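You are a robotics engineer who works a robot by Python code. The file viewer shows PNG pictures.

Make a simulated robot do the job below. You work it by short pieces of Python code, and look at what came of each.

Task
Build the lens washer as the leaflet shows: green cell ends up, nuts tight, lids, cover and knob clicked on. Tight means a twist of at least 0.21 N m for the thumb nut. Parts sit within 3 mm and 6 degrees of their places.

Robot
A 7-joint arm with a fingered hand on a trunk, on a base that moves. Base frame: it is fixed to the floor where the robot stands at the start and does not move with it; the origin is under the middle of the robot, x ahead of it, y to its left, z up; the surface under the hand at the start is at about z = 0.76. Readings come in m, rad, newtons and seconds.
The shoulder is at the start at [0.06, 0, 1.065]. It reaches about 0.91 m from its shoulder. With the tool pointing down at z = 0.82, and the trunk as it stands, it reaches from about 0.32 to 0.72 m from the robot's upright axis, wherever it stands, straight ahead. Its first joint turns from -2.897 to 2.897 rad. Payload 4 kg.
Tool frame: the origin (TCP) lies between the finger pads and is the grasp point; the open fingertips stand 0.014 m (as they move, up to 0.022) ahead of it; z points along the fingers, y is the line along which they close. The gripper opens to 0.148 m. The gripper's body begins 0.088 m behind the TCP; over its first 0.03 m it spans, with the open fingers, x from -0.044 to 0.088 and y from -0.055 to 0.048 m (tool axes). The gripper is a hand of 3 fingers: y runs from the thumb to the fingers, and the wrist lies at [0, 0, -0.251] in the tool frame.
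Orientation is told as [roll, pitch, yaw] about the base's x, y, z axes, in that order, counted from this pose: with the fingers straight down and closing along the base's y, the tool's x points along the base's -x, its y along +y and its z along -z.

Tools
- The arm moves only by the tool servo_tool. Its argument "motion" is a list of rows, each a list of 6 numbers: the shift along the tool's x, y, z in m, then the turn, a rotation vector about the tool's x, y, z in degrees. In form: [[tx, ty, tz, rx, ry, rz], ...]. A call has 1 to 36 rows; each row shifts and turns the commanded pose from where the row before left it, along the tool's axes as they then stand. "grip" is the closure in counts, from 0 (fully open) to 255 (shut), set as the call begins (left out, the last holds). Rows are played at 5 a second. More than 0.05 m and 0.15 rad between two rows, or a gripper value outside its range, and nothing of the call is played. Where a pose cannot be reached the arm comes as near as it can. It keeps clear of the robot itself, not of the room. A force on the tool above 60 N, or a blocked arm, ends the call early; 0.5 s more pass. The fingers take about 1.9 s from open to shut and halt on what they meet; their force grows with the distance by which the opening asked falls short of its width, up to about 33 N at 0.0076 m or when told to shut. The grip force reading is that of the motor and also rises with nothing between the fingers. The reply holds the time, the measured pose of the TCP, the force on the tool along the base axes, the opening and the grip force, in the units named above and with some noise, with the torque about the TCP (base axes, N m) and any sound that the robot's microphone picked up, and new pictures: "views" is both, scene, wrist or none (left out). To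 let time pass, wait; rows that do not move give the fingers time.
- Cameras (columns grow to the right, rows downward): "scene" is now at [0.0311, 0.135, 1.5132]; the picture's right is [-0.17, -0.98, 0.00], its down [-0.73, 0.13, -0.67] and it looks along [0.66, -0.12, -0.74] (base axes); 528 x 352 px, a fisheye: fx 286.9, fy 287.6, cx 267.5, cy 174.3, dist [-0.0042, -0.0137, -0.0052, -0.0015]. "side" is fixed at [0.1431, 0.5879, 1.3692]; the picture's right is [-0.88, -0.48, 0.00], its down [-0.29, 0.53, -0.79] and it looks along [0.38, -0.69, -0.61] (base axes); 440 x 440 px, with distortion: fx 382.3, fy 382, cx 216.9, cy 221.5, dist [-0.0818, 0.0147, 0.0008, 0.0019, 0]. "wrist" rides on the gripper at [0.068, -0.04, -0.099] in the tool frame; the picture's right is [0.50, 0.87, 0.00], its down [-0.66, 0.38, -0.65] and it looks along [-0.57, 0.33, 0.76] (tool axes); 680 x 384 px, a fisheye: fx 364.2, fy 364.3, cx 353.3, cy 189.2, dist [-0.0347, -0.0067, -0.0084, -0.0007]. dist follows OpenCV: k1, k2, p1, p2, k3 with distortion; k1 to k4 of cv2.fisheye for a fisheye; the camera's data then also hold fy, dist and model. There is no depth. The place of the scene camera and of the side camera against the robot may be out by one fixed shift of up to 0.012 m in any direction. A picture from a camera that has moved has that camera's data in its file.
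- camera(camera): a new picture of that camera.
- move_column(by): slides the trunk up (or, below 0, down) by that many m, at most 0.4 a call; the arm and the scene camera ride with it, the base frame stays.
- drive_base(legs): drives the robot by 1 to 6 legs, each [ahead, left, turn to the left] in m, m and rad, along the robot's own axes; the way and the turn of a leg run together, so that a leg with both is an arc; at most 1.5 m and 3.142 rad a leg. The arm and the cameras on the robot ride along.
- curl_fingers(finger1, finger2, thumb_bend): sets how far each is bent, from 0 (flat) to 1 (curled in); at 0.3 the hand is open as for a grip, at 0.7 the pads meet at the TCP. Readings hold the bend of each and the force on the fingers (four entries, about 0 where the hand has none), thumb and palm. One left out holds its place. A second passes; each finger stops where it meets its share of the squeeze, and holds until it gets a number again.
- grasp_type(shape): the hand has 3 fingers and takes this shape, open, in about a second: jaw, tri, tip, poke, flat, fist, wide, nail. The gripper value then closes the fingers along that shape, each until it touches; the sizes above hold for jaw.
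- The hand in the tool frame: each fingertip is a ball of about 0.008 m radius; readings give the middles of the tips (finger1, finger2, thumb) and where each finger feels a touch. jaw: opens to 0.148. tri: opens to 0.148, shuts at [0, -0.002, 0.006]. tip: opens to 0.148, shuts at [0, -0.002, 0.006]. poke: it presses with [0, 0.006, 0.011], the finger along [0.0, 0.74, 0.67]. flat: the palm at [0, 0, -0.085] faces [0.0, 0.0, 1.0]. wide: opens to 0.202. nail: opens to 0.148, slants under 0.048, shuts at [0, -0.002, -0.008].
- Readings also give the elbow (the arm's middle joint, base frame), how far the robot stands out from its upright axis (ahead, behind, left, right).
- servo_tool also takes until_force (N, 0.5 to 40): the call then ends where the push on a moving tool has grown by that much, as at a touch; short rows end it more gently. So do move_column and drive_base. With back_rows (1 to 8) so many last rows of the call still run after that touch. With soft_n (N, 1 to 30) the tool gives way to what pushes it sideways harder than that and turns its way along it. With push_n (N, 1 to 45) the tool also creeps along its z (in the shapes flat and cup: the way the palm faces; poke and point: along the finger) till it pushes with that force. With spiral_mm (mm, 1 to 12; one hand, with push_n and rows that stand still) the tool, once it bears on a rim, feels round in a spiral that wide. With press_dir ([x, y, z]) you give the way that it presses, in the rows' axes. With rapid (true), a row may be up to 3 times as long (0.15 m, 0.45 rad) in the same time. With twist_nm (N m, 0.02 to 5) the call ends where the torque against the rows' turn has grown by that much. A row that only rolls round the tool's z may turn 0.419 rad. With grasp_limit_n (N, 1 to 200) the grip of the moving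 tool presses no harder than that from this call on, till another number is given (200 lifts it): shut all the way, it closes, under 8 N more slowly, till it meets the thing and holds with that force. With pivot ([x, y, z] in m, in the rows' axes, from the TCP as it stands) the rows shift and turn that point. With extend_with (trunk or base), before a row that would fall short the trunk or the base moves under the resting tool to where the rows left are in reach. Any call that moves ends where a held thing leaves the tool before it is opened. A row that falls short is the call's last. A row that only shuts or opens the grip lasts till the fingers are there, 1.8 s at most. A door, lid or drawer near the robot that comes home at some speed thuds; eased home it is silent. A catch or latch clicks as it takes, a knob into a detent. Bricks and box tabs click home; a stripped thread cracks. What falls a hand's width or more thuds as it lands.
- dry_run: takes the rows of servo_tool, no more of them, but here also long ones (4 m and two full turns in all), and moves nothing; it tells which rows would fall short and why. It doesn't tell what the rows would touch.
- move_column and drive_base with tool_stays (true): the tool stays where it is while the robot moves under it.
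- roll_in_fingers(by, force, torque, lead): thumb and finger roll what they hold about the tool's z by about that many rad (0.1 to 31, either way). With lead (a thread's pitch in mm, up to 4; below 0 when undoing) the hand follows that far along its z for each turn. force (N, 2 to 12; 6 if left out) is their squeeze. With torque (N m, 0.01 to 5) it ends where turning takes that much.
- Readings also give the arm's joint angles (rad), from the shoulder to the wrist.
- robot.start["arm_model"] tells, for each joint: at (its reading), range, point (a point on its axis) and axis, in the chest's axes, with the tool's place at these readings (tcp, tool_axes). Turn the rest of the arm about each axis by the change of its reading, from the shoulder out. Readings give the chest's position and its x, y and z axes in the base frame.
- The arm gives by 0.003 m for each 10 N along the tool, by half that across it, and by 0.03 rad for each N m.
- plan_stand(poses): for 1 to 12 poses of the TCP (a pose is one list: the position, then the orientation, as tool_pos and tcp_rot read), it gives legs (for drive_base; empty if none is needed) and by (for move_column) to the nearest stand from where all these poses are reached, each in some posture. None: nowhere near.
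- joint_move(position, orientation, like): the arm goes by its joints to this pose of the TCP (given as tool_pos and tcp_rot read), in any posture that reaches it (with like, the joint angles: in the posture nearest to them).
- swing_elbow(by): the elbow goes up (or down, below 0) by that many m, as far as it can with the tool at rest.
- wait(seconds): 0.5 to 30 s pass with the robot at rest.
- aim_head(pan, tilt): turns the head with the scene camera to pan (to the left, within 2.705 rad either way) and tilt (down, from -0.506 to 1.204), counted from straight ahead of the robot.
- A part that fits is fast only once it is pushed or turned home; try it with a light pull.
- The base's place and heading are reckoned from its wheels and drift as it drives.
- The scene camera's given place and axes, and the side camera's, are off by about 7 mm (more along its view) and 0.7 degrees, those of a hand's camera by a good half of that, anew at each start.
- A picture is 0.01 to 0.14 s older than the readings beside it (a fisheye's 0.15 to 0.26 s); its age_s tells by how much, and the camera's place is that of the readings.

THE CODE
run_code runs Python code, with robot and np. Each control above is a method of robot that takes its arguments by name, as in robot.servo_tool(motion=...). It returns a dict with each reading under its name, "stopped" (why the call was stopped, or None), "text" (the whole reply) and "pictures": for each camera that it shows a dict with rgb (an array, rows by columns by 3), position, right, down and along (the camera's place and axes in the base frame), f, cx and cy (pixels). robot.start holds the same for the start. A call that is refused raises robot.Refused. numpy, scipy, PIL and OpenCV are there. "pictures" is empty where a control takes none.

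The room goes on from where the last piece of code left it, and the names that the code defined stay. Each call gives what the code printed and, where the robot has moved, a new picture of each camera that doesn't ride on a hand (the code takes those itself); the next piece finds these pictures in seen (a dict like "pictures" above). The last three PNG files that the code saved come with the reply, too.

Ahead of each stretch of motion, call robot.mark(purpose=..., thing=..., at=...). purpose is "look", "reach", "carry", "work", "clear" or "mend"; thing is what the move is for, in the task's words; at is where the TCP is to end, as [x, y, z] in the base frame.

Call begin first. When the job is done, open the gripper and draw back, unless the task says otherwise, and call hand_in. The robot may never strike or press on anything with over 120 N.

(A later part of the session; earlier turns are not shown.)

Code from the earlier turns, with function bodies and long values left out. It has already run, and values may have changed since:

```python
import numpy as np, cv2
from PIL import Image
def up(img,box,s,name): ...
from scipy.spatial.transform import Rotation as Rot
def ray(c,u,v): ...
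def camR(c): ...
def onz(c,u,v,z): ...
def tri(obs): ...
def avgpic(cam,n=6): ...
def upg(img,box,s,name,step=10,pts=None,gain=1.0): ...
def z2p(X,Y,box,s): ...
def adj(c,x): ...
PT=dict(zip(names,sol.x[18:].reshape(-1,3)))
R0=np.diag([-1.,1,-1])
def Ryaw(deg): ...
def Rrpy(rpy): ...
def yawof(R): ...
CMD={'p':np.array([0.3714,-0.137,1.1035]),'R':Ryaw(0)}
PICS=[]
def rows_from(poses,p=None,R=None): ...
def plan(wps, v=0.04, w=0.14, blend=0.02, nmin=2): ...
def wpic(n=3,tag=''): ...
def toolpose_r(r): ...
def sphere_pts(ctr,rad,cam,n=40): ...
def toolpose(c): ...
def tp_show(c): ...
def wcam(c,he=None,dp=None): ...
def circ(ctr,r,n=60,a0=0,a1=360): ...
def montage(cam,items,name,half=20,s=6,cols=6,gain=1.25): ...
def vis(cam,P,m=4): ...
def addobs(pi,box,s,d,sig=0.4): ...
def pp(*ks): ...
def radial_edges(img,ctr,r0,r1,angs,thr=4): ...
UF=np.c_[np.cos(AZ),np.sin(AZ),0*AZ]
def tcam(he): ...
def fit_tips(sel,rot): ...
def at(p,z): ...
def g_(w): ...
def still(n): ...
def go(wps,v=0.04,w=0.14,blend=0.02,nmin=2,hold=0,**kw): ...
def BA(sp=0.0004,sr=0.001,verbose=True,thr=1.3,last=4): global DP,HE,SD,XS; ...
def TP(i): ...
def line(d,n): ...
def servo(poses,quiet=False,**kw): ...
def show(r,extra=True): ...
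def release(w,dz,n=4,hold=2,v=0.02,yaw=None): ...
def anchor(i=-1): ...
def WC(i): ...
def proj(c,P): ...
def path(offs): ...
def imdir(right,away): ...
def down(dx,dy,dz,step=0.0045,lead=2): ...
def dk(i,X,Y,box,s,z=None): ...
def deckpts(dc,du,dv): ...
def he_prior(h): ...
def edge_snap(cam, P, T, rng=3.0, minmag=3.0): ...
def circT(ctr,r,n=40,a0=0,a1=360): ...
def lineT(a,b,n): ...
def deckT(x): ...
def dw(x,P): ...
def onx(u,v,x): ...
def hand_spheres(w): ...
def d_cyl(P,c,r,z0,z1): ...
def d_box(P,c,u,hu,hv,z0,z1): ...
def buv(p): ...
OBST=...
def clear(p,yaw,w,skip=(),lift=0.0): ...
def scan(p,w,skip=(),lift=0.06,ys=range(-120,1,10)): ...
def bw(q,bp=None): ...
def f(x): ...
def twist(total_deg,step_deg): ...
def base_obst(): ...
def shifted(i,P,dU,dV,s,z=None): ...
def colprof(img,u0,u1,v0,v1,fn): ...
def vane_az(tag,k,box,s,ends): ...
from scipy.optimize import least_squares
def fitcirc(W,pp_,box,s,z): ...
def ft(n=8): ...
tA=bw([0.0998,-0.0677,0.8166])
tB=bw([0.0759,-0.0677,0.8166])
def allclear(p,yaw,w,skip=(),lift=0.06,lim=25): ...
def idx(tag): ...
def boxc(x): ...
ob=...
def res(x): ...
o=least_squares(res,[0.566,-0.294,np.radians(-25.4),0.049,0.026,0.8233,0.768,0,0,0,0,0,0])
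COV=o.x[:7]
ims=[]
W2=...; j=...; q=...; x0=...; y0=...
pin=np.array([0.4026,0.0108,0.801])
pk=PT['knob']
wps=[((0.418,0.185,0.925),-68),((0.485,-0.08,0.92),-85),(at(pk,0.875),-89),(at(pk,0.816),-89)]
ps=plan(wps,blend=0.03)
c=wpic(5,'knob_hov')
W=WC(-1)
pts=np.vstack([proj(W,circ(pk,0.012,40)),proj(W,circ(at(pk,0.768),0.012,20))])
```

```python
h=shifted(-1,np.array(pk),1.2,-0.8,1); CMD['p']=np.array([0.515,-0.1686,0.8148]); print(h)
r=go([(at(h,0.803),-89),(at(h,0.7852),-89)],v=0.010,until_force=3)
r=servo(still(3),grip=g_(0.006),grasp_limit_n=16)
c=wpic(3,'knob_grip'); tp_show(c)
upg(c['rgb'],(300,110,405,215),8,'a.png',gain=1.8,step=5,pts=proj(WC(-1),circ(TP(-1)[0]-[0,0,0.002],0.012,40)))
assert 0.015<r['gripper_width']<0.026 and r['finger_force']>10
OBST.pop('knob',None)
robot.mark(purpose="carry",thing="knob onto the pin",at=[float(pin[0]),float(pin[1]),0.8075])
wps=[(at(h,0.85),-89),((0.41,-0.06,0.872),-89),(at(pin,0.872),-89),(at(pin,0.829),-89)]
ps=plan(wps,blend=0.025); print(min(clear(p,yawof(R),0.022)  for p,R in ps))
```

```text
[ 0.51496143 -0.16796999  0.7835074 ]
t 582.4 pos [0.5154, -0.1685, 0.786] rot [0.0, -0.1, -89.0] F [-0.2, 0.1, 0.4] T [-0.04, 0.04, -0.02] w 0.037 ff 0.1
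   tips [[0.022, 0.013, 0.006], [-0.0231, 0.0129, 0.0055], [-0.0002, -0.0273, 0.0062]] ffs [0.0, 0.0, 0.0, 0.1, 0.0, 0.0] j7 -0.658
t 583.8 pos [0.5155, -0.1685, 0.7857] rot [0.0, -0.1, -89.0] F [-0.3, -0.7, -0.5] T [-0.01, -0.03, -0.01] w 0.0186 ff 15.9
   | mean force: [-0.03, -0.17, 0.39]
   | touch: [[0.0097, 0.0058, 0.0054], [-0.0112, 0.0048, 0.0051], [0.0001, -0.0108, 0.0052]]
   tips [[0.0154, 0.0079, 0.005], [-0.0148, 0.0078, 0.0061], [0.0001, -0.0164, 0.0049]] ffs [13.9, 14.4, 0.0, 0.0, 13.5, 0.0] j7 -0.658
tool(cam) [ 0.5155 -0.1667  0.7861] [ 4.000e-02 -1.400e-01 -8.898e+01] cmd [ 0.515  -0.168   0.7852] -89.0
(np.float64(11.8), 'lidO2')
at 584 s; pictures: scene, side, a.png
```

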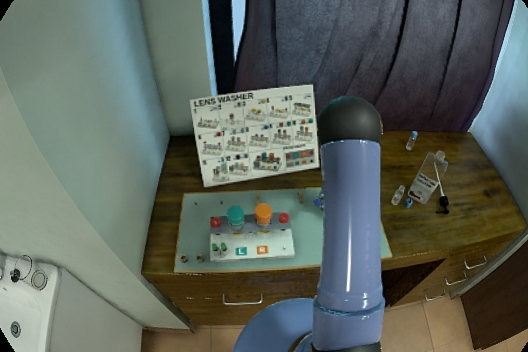

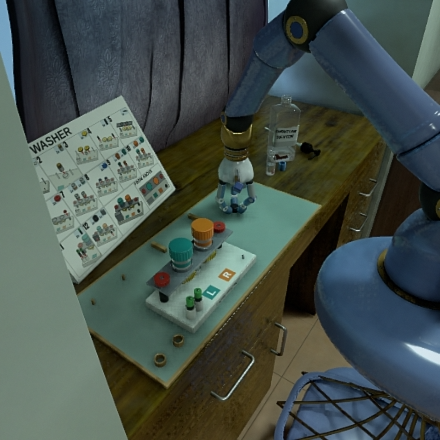

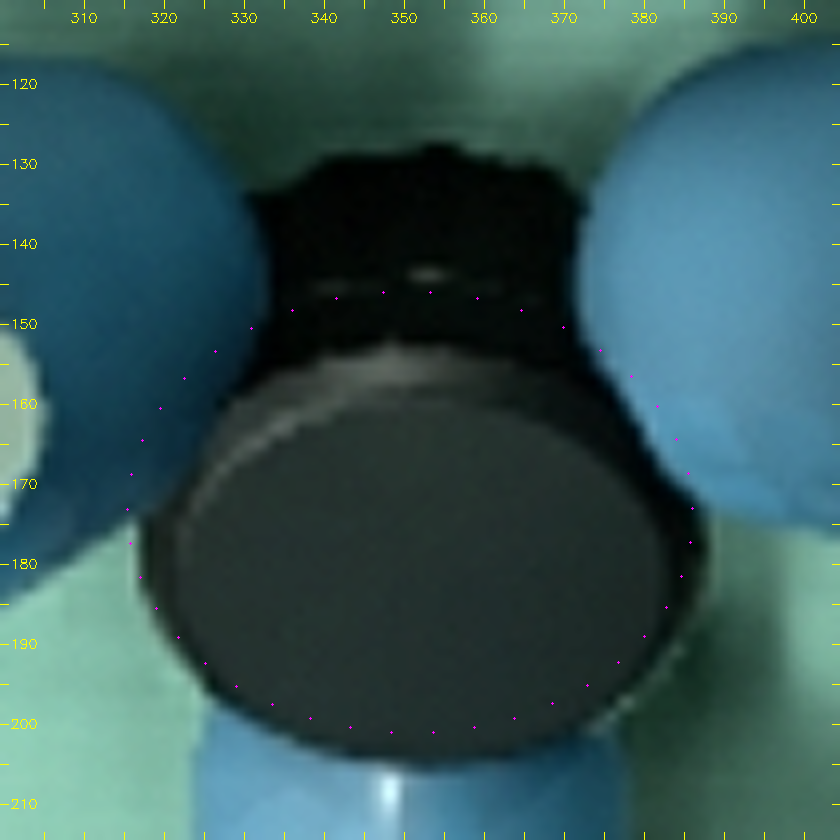

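```python
r=go(wps,hold=3,blend=0.025)
c=wpic(6,'knob_hovpin'); tp_show(c); W=WC(-1); tp=TP(-1)[0]
pts=np.vstack([proj(W,circ(pin,0.003,16)),proj(W,circ(at(pin,0.7911),0.003,16)),proj(W,circ(tp-[0,0,0.0155],0.012,40)),proj(W,circ(tp,0.012,40))])
upg(c['rgb'],(305,100,400,215),8,'a.png',gain=1.3,step=5,pts=pts)
Image.fromarray(c['rgb'].astype(np.uint8)).save('c.png')
s=avgpic('side',6)
upg(s['rgb'],(215,220,275,280),14,'b.png',gain=1.3,step=5)
```

```text
t 586.5 pos [0.4031, 0.0106, 0.8294] rot [0.0, -0.1, -89.0] F [-0.3, -0.7, 0.2] T [0.03, 0.03, 0.01] w 0.0186 ff 16.1
   | mean force: [0.08, -0.07, -0.45]
   | touch: [[0.0099, 0.0061, 0.0056], [-0.0117, 0.0059, 0.0046], [-0.0005, -0.0108, 0.0049]]
   tips [[0.0154, 0.0079, 0.005], [-0.0148, 0.0078, 0.0061], [0.0001, -0.0164, 0.0049]] ffs [14.0, 14.3, 0.0, 0.1, 13.4, 0.0] j7 -0.279
tool(cam) [0.4023 0.011  0.831 ] [-3.000e-02 -1.400e-01 -8.903e+01] cmd [0.4026 0.0108 0.829 ] -89.0
at 587 s; pictures: scene, side, a.png, c.png, b.png
```

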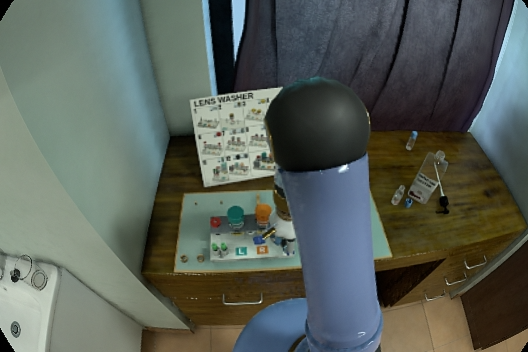

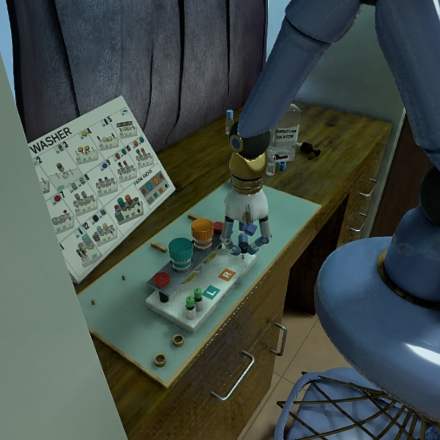

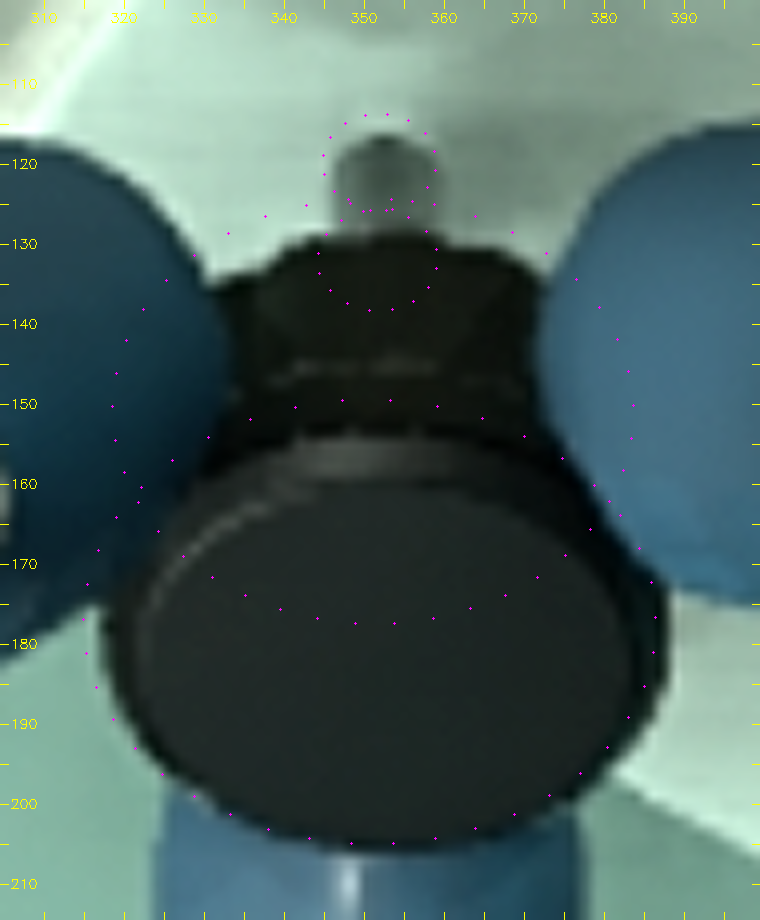

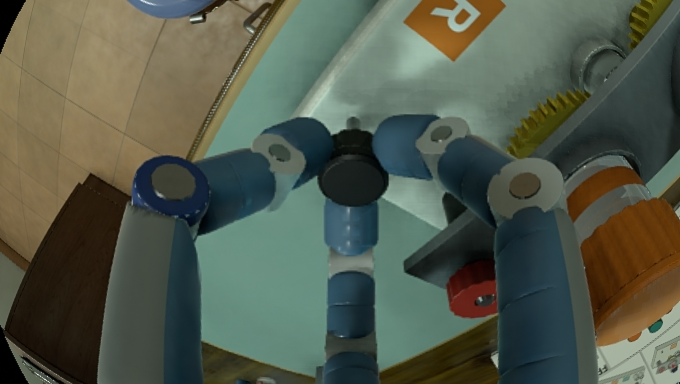

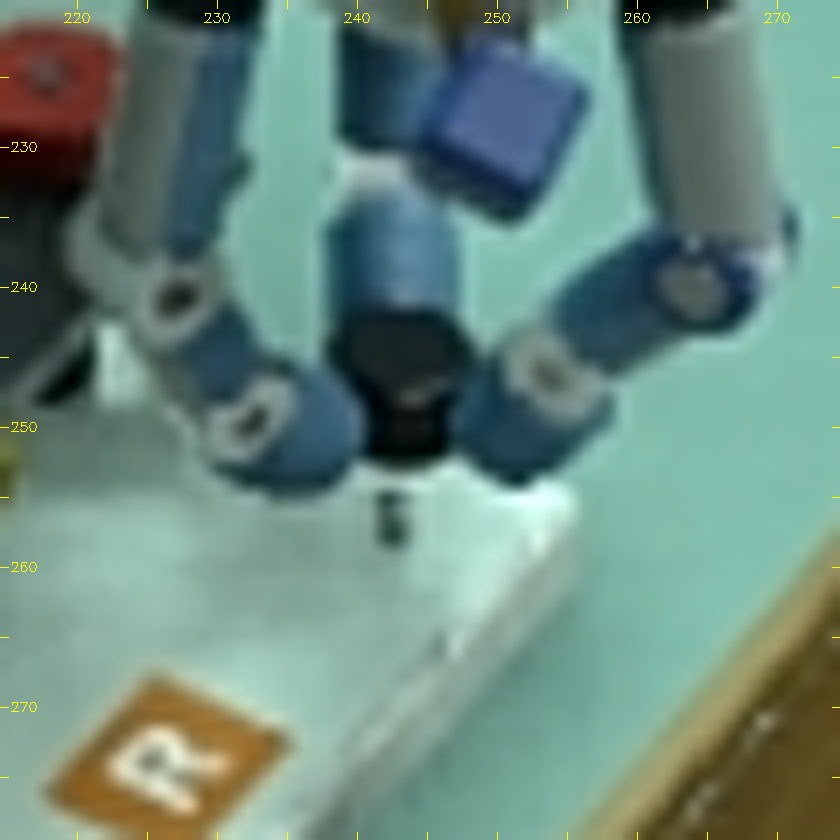

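```python
CMD['p']=np.array([0.4027,0.0108,0.8298]); d=imdir(-0.0002,-0.0003)
r=servo(down(d[0],d[1],-0.025,step=0.0035,lead=1),until_force=4)
c=wpic(4,'knob_low'); tp_show(c); W=WC(-1); tp=TP(-1)[0]
upg(c['rgb'],(305,100,400,215),8,'a.png',gain=1.3,step=5)
s=avgpic('side',6)
upg(s['rgb'],(215,220,275,280),14,'b.png',gain=1.3,step=5)
```

```text
t 589.1 pos [0.4044, 0.0114, 0.8056] rot [0.0, -0.1, -89.0] F [-1.4, -0.1, 1.4] T [-0.01, 0.02, 0.01] w 0.0203 ff 15.7
   | touch: [[0.0101, 0.0057, 0.004], [-0.0112, 0.0044, 0.0034], [0.0001, -0.0109, 0.005]]
   | stopped in row 9: the force on the tool changed by as much as was asked; the commanded pose now lies on the row's line, as far along as the tool got
   tips [[0.0141, 0.0077, 0.0061], [-0.0148, 0.0078, 0.0043], [0.0001, -0.0164, 0.0049]] ffs [14.5, 15.9, 0.1, 0.1, 14.8, 0.0] j7 -0.318
tool(cam) [0.4016 0.0119 0.8055] [-1.000e-02 -8.000e-02 -8.895e+01] cmd [0.4024 0.011  0.8056] -89.0
at 589 s; pictures: scene, side, a.png, b.png
```

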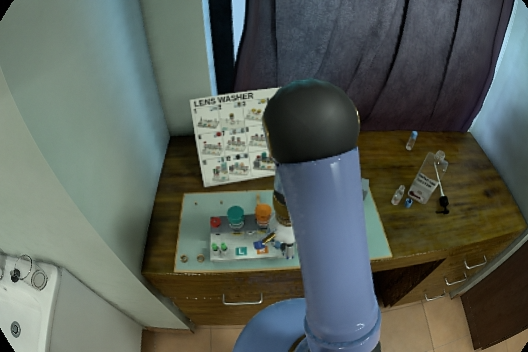

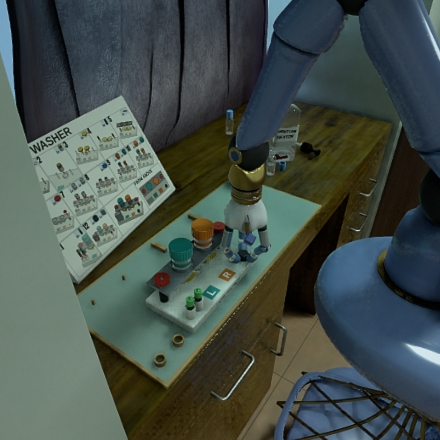

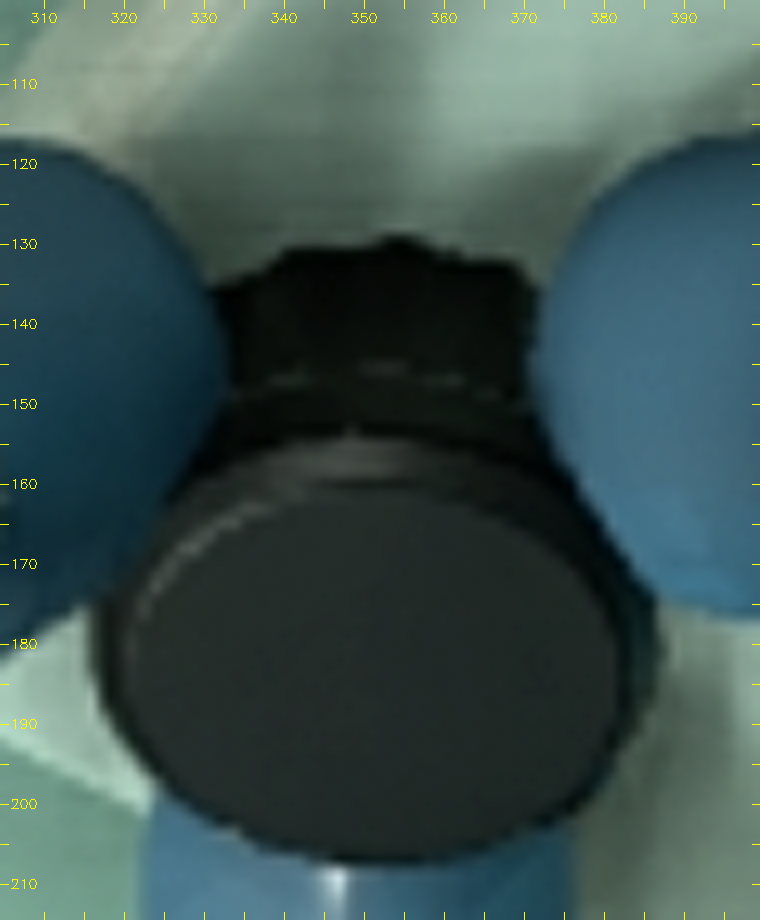

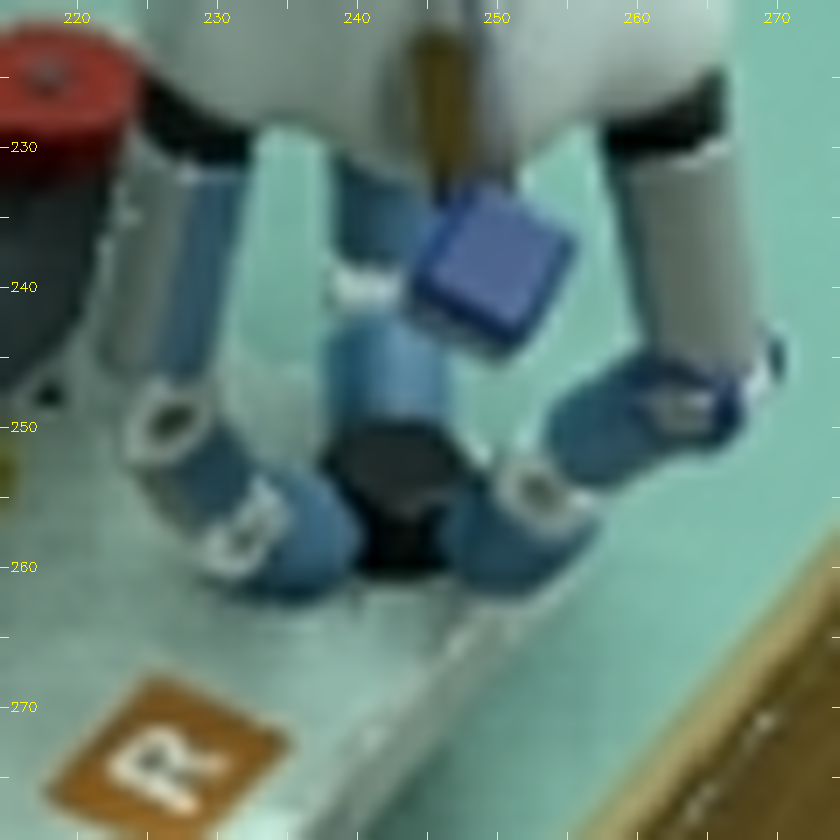

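```python
robot.mark(purpose="work",thing="press the knob on",at=[0.403,0.0112,0.804])
r=servo(down(-0.0003,0,-0.0075,step=0.0015,lead=0),until_force=18)
c=wpic(4,'knob_press'); tp_show(c); W=WC(-1); tp=TP(-1)[0]
upg(c['rgb'],(305,100,400,215),8,'a.png',gain=1.3,step=5)
```

```text
t 591.0 pos [0.4024, 0.0095, 0.8049] rot [-0.1, -0.1, -89.0] F [-2.1, -0.4, 1.4] T [-0.01, 0.0, 0.04] w 0.0216 ff 16.3
   | touch: [[0.0099, 0.0061, 0.0051], [-0.0111, 0.0068, 0.0045], [-0.0002, -0.0125, 0.0065]]
   | heard: snap
   | stopped in row 5: the force on the tool changed by as much as was asked; the commanded pose now lies on the row's line, as far along as the tool got
   tips [[0.0152, 0.0077, 0.005], [-0.0148, 0.0078, 0.0043], [0.0001, -0.0164, 0.0049]] ffs [15.5, 15.3, 0.0, 0.0, 19.2, 0.1] j7 -0.318
tool(cam) [0.4029 0.0122 0.8054] [-5.000e-02 -1.400e-01 -8.897e+01] cmd [0.4021 0.011  0.8049] -89.0
at 591 s; pictures: scene, side, a.png
```

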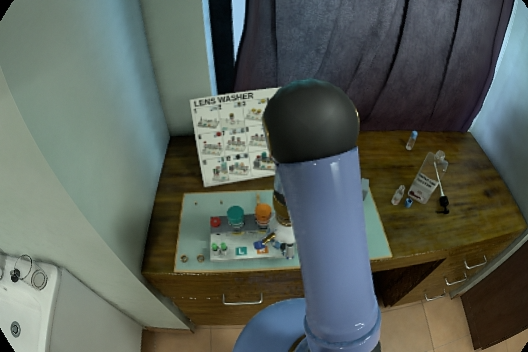

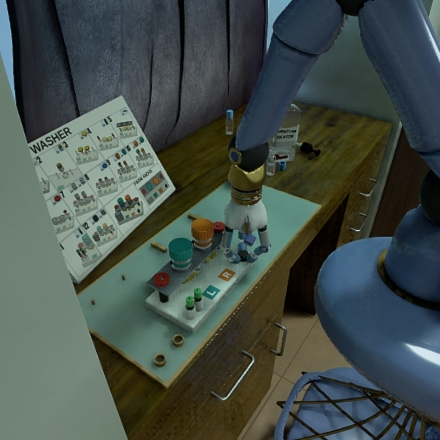

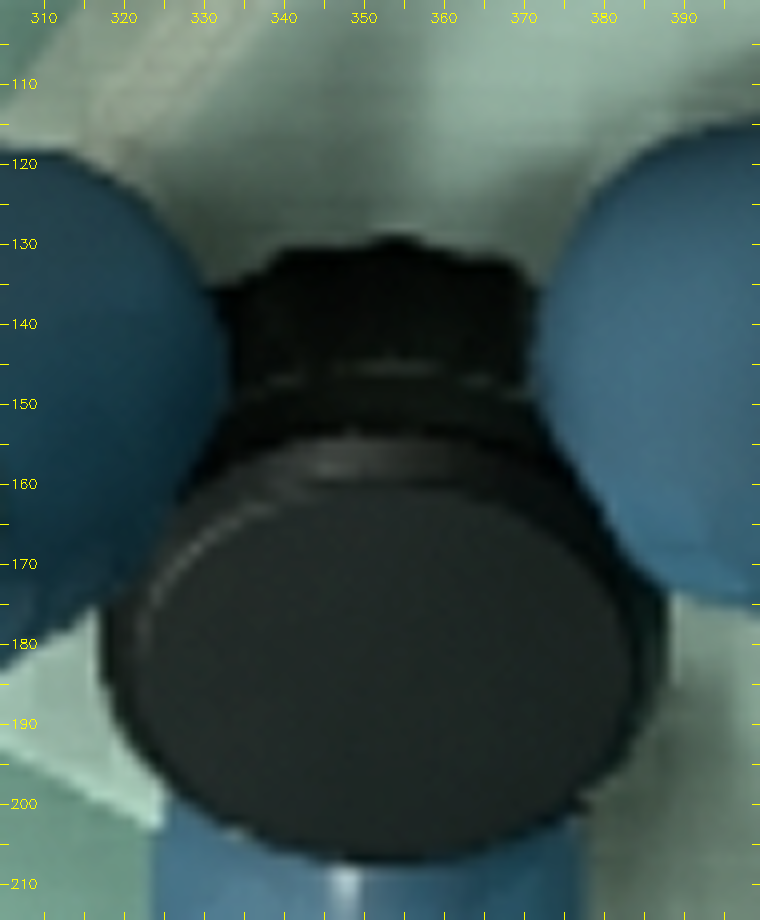

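```python
robot.mark(purpose="clear",thing="knob",at=[0.402,0.011,0.845])
r=servo(path([(0,0,z) for z in (0.0005,0.001,0.004,0.014,0.028,0.038,0.04,0.04)]),grip=g_(0.032))
c=wpic(4,'knob_in'); tp_show(c); W=WC(-1)
pts=np.vstack([proj(W,circ(at(pin,0.8065),0.012,40)),proj(W,circ(at(pin,0.7911),0.012,20))])
upg(c['rgb'],(310,70,395,160),10,'a.png',gain=1.3,pts=pts,step=5)
OBST['knob2']=('c',at(pin,0),0.012,0.79,0.807)
def hand_spheres3(ws):
    return np.vstack([hand_spheres(w)[23*k:23*(k+1)] for k,w in enumerate(ws)]+[hand_spheres(ws[0])[-2:]])
def allclear3(p,yaw,ws,skip=(),lift=0.06,lim=15):
    H=hand_spheres3(ws); out={}
    for dz in np.arange(0,lift+1e-6,0.006):
        P=np.array(p)+[0,0,dz]+H[:,:3]@Ryaw(yaw).T
        for k,o in OBST.items():
            if k in skip: continue
            out[k]=min(out.get(k,9),((d_cyl if o[0]=='c' else d_box)(P,*o[1:])-H[:,3]).min())
    return sorted((round(float(d)*1e3,1),k) for k,d in out.items() if d*1e3<lim)
print(UF, hand_spheres(0.03).shape)
cc=(tA+tB)/2; eu=np.array([np.cos(np.radians(85.6)),np.sin(np.radians(85.6)),0]); print(cc)
for yaw,sgn in ((-4.4,-1),(-124.4,-1),(-64.4,1)):
    for off in (0.008,0.004,0.0):
        for z in (0.846,0.855):
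            print(yaw,off,z,allclear3(at(cc+sgn*off*eu,z),yaw,[0.044]*3,skip=('cell1','cell2','tubeA','tubeB')))
```

```text
t 593.5 pos [0.4016, 0.0106, 0.8436] rot [0.1, -0.1, -89.0] F [0.0, 0.7, 0.0] T [-0.02, 0.01, -0.01] w 0.0312 ff 0.0
   tips [[0.0214, 0.011, 0.0054], [-0.0207, 0.0119, 0.0059], [0.0, -0.0239, 0.0069]] ffs [0.0, 0.1, 0.0, 0.0, 0.0, 0.1] j7 -0.25
tool(cam) [0.4038 0.0122 0.8451] [  0.15  -0.2  -88.92] cmd [0.4021 0.011  0.8449] -89.0
[[ 8.66025404e-01  5.00000000e-01  0.00000000e+00]
 [-8.66025404e-01  5.00000000e-01  0.00000000e+00]
 [ 6.12323400e-17 -1.00000000e+00 -0.00000000e+00]] (71, 4)
[0.41715871 0.19050248 0.8166    ]
-4.4 0.008 0.846 [(4.0, 'deck'), (10.0, 'nutL2')]
-4.4 0.008 0.855 [(10.0, 'deck'), (13.7, 'nutL2')]
-4.4 0.004 0.846 [(4.0, 'deck'), (10.6, 'nutL2')]
-4.4 0.004 0.855 [(10.0, 'deck'), (14.0, 'nutL2')]
-4.4 0.0 0.846 [(4.0, 'deck'), (11.5, 'nutL2')]
-4.4 0.0 0.855 [(10.0, 'deck'), (14.6, 'nutL2')]
-124.4 0.008 0.846 [(4.0, 'deck'), (10.0, 'nutL2')]
-124.4 0.008 0.855 [(10.0, 'deck'), (13.7, 'nutL2')]
-124.4 0.004 0.846 [(4.0, 'deck'), (10.6, 'nutL2')]
-124.4 0.004 0.855 [(10.0, 'deck'), (14.0, 'nutL2')]
-124.4 0.0 0.846 [(4.0, 'deck'), (11.5, 'nutL2')]
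-124.4 0.0 0.855 [(10.0, 'deck'), (14.6, 'nutL2')]
-64.4 0.008 0.846 [(-0.2, 'lidT2'), (4.0, 'deck'), (4.4, 'cupT'), (14.6, 'nutL2')]
-64.4 0.008 0.855 [(3.9, 'lidT2'), (8.8, 'cupT'), (10.0, 'deck')]
-64.4 0.004 0.846 [(-3.5, 'lidT2'), (1.2, 'cupT'), (4.0, 'deck')]
-64.4 0.004 0.855 [(1.5, 'lidT2'), (6.4, 'cupT'), (10.0, 'deck')]
-64.4 0.0 0.846 [(-6.6, 'lidT2'), (-1.7, 'cupT'), (4.0, 'deck')]
-64.4 0.0 0.855 [(-0.3, 'lidT2'), (4.4, 'cupT'), (10.0, 'deck')]
at 594 s; pictures: scene, side, a.png
```

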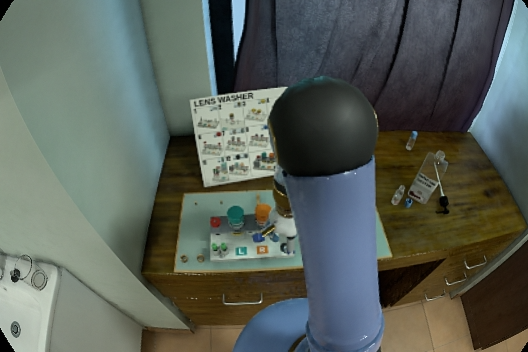

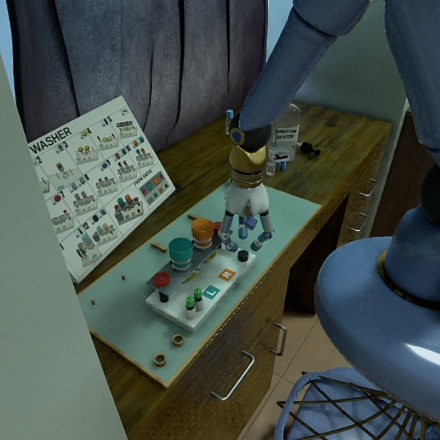

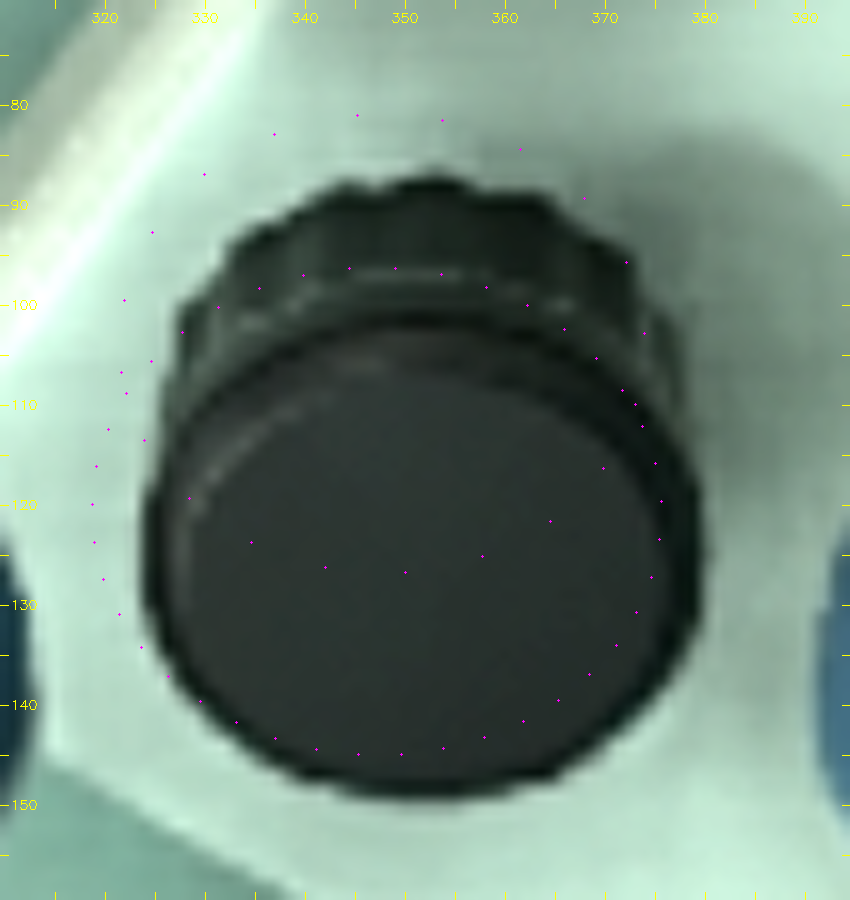

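```python
for w in (0.033,0.044):
    for z in (0.842,0.845): print(w,z,allclear3(at(cc-0.008*eu,z),-4.4,[w]*3,skip=('cell1','cell2','tubeA','tubeB')))
ec=np.array([np.cos(COV[2]),np.sin(COV[2]),0]); pcov=np.array([COV[0],COV[1],COV[5]]); ycov=np.degrees(COV[2])+180-270
gp=pcov-0.0085*ec; print(gp,ycov)
OBST['cover']=('b',pcov,ec,COV[3]/2,COV[4]/2,0.768,COV[5])
print(allclear3(at(gp,0.824),ycov,[0.05]*3,lim=60))
CMD['p']=np.array([0.4023,0.0112,0.8446])
wps=[((0.403,0.0,0.895),-90),((0.48,-0.16,0.905),-104),(at(gp,0.89),ycov),(at(gp,0.857),ycov)]
ps=plan(wps,blend=0.03); print([clear(p,yawof(R),0.05) for p,R in ps][:8])
```

```text
0.033 0.842 [(6.6, 'deck'), (11.3, 'nutL2')]
0.033 0.845 [(7.7, 'deck'), (12.4, 'nutL2')]
0.044 0.842 [(2.4, 'deck'), (8.2, 'nutL2')]
0.044 0.845 [(3.5, 'deck'), (9.5, 'nutL2')]
[ 0.55972421 -0.2922438   0.82359016] -115.7032407462934
[(5.7, 'cover'), (50.7, 'bottle1')]
[(np.float64(13.1), 'lidO2'), (np.float64(23.8), 'lidO2'), (np.float64(35.7), 'nutR2'), (np.float64(42.3), 'nutR2'), (np.float64(65.3), 'nutR2'), (np.float64(97.0), 'nutR2'), (np.float64(110.9), 'cover'), (np.float64(83.7), 'cover')]
at 594 s; pictures: none, as the robot has not moved
```

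```python
robot.mark(purpose="reach",thing="cover",at=[float(gp[0]),float(gp[1]),0.824])
wps=[((0.403,0.003,0.885),-90),(at(gp,0.89),ycov),(at(gp,0.857),ycov)]
r=go(wps,hold=3,blend=0.03,grip=g_(0.050))
c=wpic(5,'cov_hov'); tp_show(c); W=WC(-1)
C=boxc(COV); pts=proj(W,np.array(list(C.values())))
upg(c['rgb'],(280,50,450,200),6,'a.png',gain=1.5,pts=pts,step=5)
Image.fromarray(c['rgb'].astype(np.uint8)).save('c.png'); print({k:np.round(p,1) for k,p in zip(C,pts)})
```

```text
t 596.6 pos [0.558, -0.2935, 0.8541] rot [-0.1, 0.2, -115.3] F [-0.4, -0.9, 0.1] T [0.0, -0.03, 0.02] w 0.0489 ff 0.0
   | mean force: [0.02, -0.15, -0.23]
   tips [[0.0278, 0.0158, 0.0055], [-0.0281, 0.0155, 0.0055], [-0.0001, -0.0328, 0.0062]] ffs [0.1, 0.1, 0.1, 0.0, 0.0, 0.0] j7 -0.342
tool(cam) [ 0.5583 -0.291   0.8541] [-8.0000e-02  2.3000e-01 -1.1538e+02] cmd [ 0.5597 -0.2922  0.857 ] -115.7
{'t1': array([303.1, 140.1]), 'b1': array([315.2,  84.8]), 't2': array([333.7,  89.9]), 'b2': array([339.1,  45.3]), 't3': array([439.2, 147. ]), 'b3': array([419.6,  90.7]), 't4': array([403.8, 187.7]), 'b4': array([393.3, 125.2])}
at 597 s; pictures: scene, side, a.png, c.png
```

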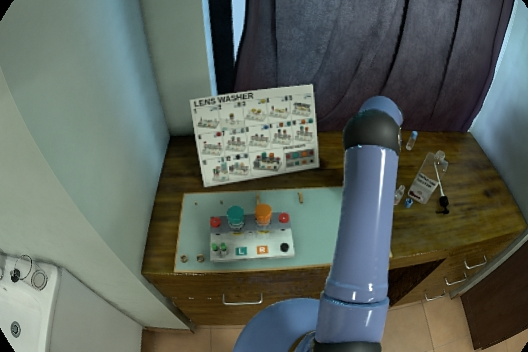

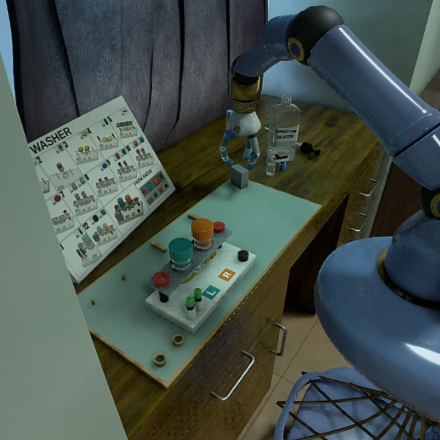

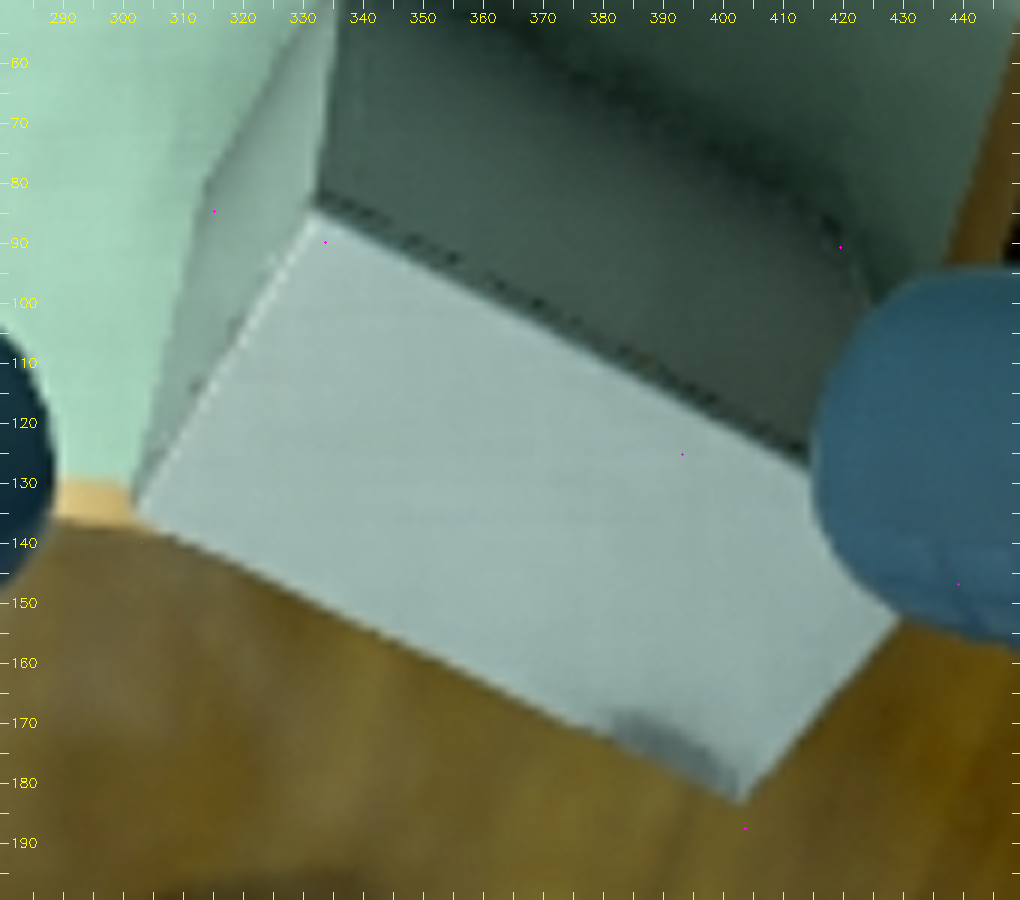

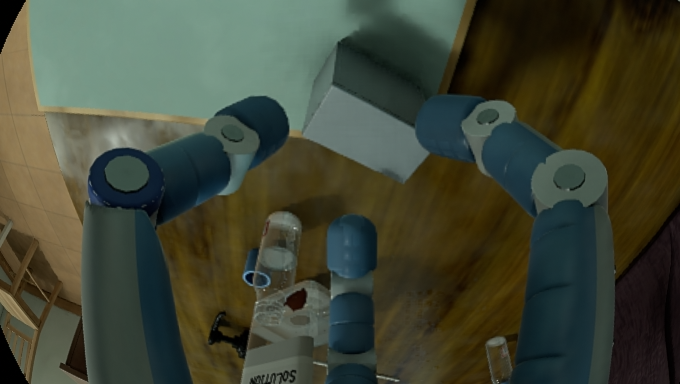

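```python
def fitcov(j,bx,s,d,tilt=False,dims=None,show=True):
    W2=WC(j); tp,Rt=TP(j); L,Wd,H=dims or (COV[3],COV[4],COV[5]-COV[6])
    def corners(x):
        R=Rot.from_euler('xyz',[x[4],x[5],0]).as_matrix() if tilt else np.eye(3)
        C=boxc([0,0,x[3],L,Wd,0,-H]); return {k:x[:3]+R@v for k,v in C.items()}
    def res(x):
        C=corners(x); o=[]
        for k,(X,Y) in d.items(): o+=list(proj(W2,C[k])-np.array(z2p(X,Y,bx,s)))
        return np.r_[o,x[4:]*(5 if tilt else 1e3)]
    a0=np.radians(yawof(Rt)+90)
    o=least_squares(res,[*(tp+0.0085*np.array([np.cos(a0),np.sin(a0),0])-[0,0,0.01]),a0,0,0]); x=o.x
    if show: print('top centre',np.round(x[:3],4),'yaw',round(np.degrees(x[3]),2),'tilt',np.round(np.degrees(x[4:]),2),'in tool',np.round(Rt.T@(x[:3]-tp)*1e3,2),'dyaw',round(np.degrees(x[3])-90-yawof(Rt),2),'res',np.round(o.fun,1))
    return x,corners(x)
x,C=fitcov(-1,(280,50,450,200),6,{'t2':(313,205),'t1':(133,515),'t4':(740,803),'b1':(205,185)})
upg(c['rgb'],(290,25,450,200),6,'a.png',gain=1.5,pts=proj(W,np.array(list(C.values()))),step=5)
```

```text
top centre [ 0.5666 -0.2935  0.8236] yaw -25.62 tilt [0. 0.] in tool [ 1.2   8.58 30.48] dyaw -0.24 res [ 0.2  0.3 -0.5 -0.4  0.2 -0.1  0.2  0.3  0.   0. ]
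at 597 s; pictures: a.png
```

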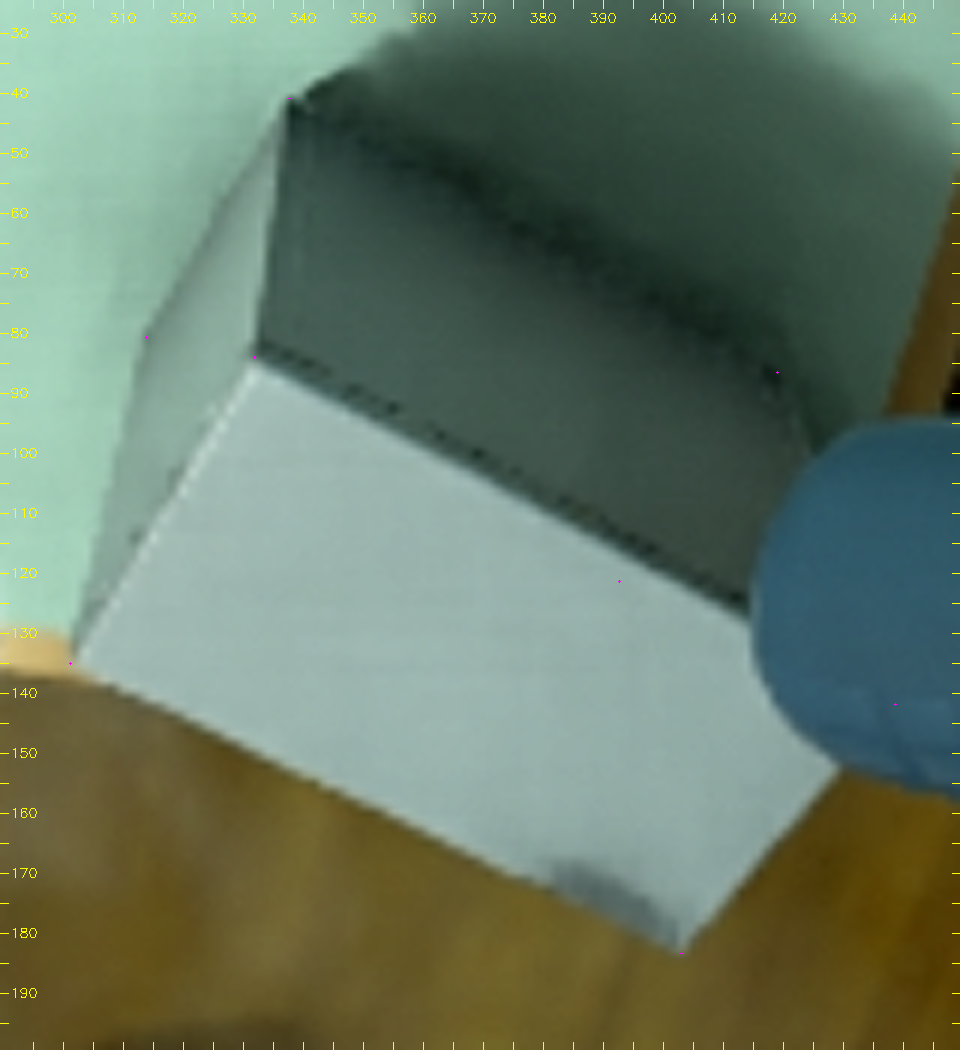

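```python
anchor(); y0=yawof(CMD['R']); g=x[:3]-0.0085*np.array([np.cos(x[3]),np.sin(x[3]),0]); print(g,CMD['p'])
r=go([(at(g,0.843),y0),(at(g,0.8238),y0)],v=0.010,until_force=3)
r=servo(still(4),grip=g_(0.022),grasp_limit_n=11)
c=wpic(4,'cov_grip'); tp_show(c); W=WC(-1)
upg(c['rgb'],(270,50,470,250),5,'a.png',gain=1.5,step=5)
Image.fromarray(c['rgb'].astype(np.uint8)).save('c.png')
```

```text
[ 0.55894233 -0.2897981   0.82358819] [ 0.55832434 -0.29100751  0.85406989]
t 598.3 pos [0.5608, -0.2919, 0.8251] rot [-0.1, 0.2, -115.3] F [0.0, -0.2, 0.7] T [-0.01, -0.02, 0.03] w 0.0489 ff 0.0
   tips [[0.0278, 0.0158, 0.0055], [-0.0281, 0.0155, 0.0055], [-0.0001, -0.0328, 0.0062]] ffs [0.0, 0.0, 0.0, 0.1, 0.1, 0.0] j7 -0.342
t 599.6 pos [0.5607, -0.2919, 0.8252] rot [-0.1, 0.2, -115.3] F [-0.8, -0.1, 0.3] T [-0.02, 0.03, 0.01] w 0.0301 ff 10.5
   | mean force: [0.02, 0.11, -0.19]
   | touch: [[0.0134, 0.0099, 0.0051], [-0.014, 0.0099, 0.0052], [-0.0001, -0.0148, 0.005]]
   tips [[0.0187, 0.0095, 0.005], [-0.0187, 0.0093, 0.0047], [-0.0004, -0.0198, 0.0046]] ffs [7.8, 8.2, 0.0, 0.1, 8.3, 0.0] j7 -0.342
tool(cam) [ 0.5596 -0.2909  0.8256] [-9.000e-02  1.600e-01 -1.153e+02] cmd [ 0.5589 -0.2898  0.8238] -115.7
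at 600 s; pictures: scene, side, a.png, c.png
```

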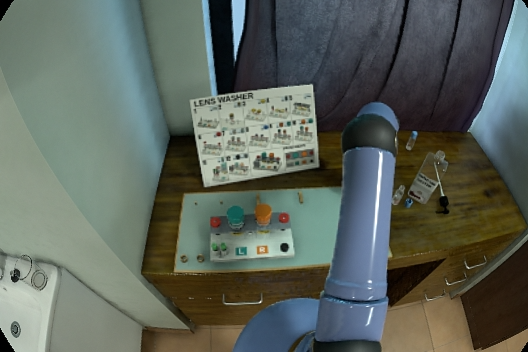

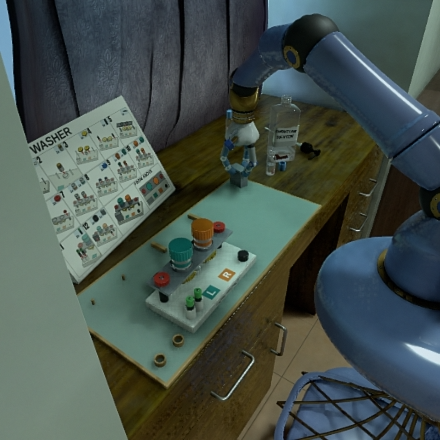

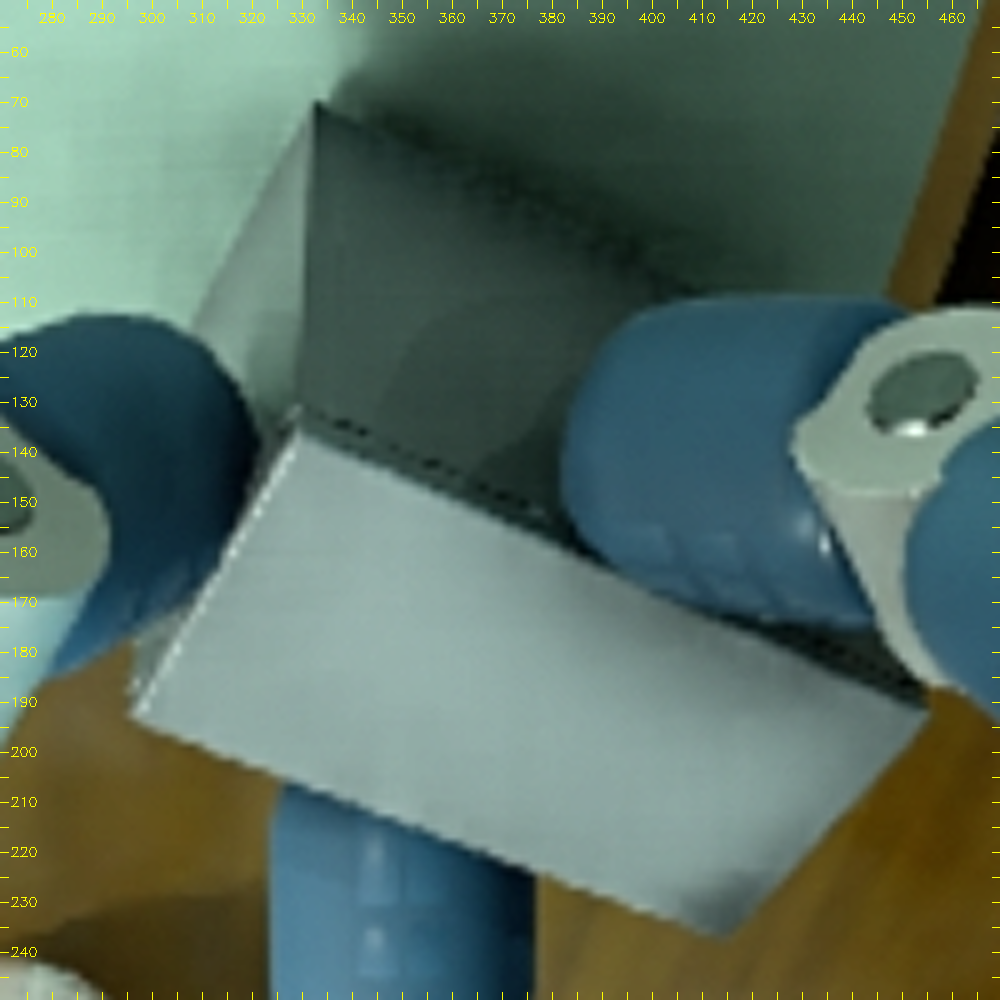

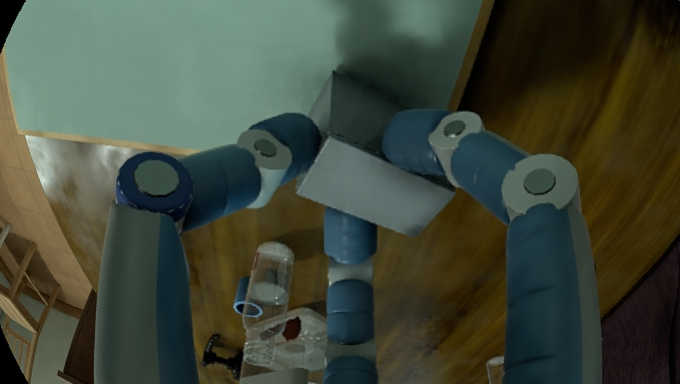

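```python
x,C=fitcov(-1,(270,50,470,250),5,{'t2':(300,430),'t1':(130,715),'t4':(730,940),'t3':(931,712),'b2':(317,102)},tilt=True)
tp,Rt=TP(-1); offc=Rt.T@(x[:3]-tp); dyaw=np.degrees(x[3])-90-yawof(Rt)
CMD['p']=np.array([0.56,-0.2913,0.825]); CMD['R']=Ryaw(-115.35)
yp=85.6-90-dyaw; tgt=at(cc,0)-at(Ryaw(yp)@np.array([offc[0],offc[1],0]),0); print(yp,tgt)
OBST.pop('cover',None)
wps=[(at(CMD['p'],0.87),-115.35),((0.415,-0.07,0.925),-55),((0.405,0.08,0.925),-15),(at(tgt,0.925),yp),(at(tgt,0.9065),yp)]
ps=plan(wps,blend=0.04); print(len(ps),min(clear(p,yawof(R),0.031) for p,R in ps))
def covclear(p,R):
    P=np.array([p+R@np.array([sx*0.0131,0.0085+sy*0.0253,z]) for sx in(-1,0,1) for sy in (-1,-0.5,0,0.5,1) for z in (0.0,0.03,0.0565)])
    return min((round(float((d_cyl if o[0]=='c' else d_box)(P,*o[1:]).min())*1e3,1),k) for k,o in OBST.items())
print([covclear(p,R) for p,R in ps][3:])
print(robot.dry_run(motion=rows_from(ps))['text'])
```

```text
top centre [ 0.5696 -0.2964  0.8253] yaw -23.75 tilt [-0.84  1.71] in tool [-0.76 11.37  0.28] dyaw 1.55 res [-0.3 -0.4  0.4  0.3 -0.4 -0.4  0.4  0.4 -0.1  0.1 -0.1  0.1]
-5.947019307587439 [0.41522788 0.17927405 0.        ]
19 (np.float64(28.5), 'lidO2')
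[(152.4, 'bottle1'), (168.9, 'base'), (140.2, 'deck'), (108.1, 'deck'), (78.6, 'nutR2'), (52.1, 'nutR2'), (36.8, 'nutR2'), (23.6, 'nutR2'), (24.3, 'nutR2'), (16.9, 'lidO2'), (25.4, 'lidO2'), (31.7, 'lidT2'), (28.9, 'cell1'), (25.9, 'cell1'), (18.8, 'cell1'), (8.0, 'cell1')]
every row is in reach
fingertips at the last pose, as now bent (base frame): [[0.402, 0.191, 0.903], [0.439, 0.187, 0.903], [0.416, 0.16, 0.903]]
at 600 s; pictures: scene, side
```

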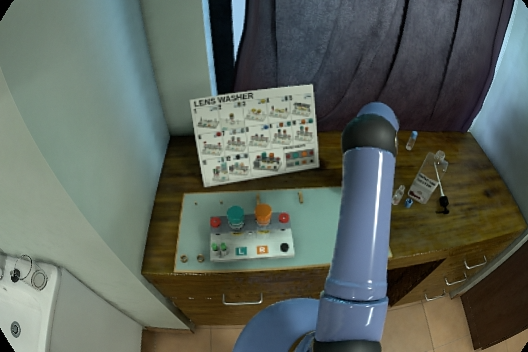

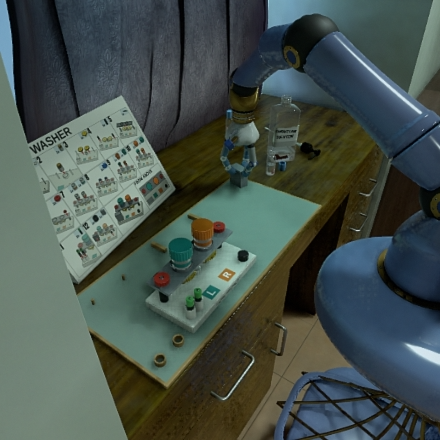

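```python
robot.mark(purpose="carry",thing="cover over the cells",at=[float(tgt[0]),float(tgt[1]),0.846])
# hand orientation that makes the cover upright and parallel to the base
Rc=Rot.from_euler('xyz',[x[4],x[5],0]).as_matrix()@Rot.from_euler('z',x[3]).as_matrix()
Rin=Rt.T@Rc; Rp=Rot.from_euler('z',85.6,degrees=True).as_matrix()@Rin.T
tgt=at(cc,0.9068)-Rp@offc; print(np.round(np.degrees(Rot.from_matrix(Rp@R0.T).as_euler('xyz')),2),tgt)
wps=[(at(CMD['p'],0.87),-115.35),((0.41,-0.07,0.932),-55),((0.402,0.08,0.932),-15),(at(tgt,0.93),Rp),(tgt,Rp)]
r=go(wps,hold=3,blend=0.04)
c=wpic(6,'cov_hovtube'); tp_show(c); W=WC(-1)
pts=np.vstack([proj(W,circ(tB,0.0098,30)),proj(W,circ(tA,0.0098,30)),proj(W,circ(at(tA,0.7911),0.0098,30)),proj(W,circ(at(tB,0.7911),0.0098,30))])
upg(c['rgb'],(270,10,470,250),4,'a.png',gain=1.3,step=5,pts=pts)
Image.fromarray(c['rgb'].astype(np.uint8)).save('c.png')
s=avgpic('side',6)
upg(s['rgb'],(160,245,230,325),12,'b.png',gain=1.3,step=5)
```

```text
[ 1.09  1.65 -5.94] [0.41523077 0.17927047 0.90688117]
t 604.1 pos [0.4185, 0.1808, 0.907] rot [1.1, 1.6, -6.2] F [0.4, -0.2, -0.3] T [-0.01, -0.01, 0.0] w 0.029 ff 11.4
   | mean force: [0.05, -0.13, -0.32]
   | touch: [[0.013, 0.0107, 0.005], [-0.0139, 0.0112, 0.0054], [0.0003, -0.0133, 0.0051]]
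   tips [[0.0187, 0.0095, 0.005], [-0.0189, 0.0112, 0.0045], [-0.0006, -0.0189, 0.0049]] ffs [9.2, 9.6, 0.0, 0.0, 6.6, 0.0] j7 -1.04
tool(cam) [0.4158 0.1805 0.9094] [ 1.16  1.63 -6.31] cmd [0.4152 0.1793 0.9069] -5.94
at 604 s; pictures: scene, side, a.png, c.png, b.png
```

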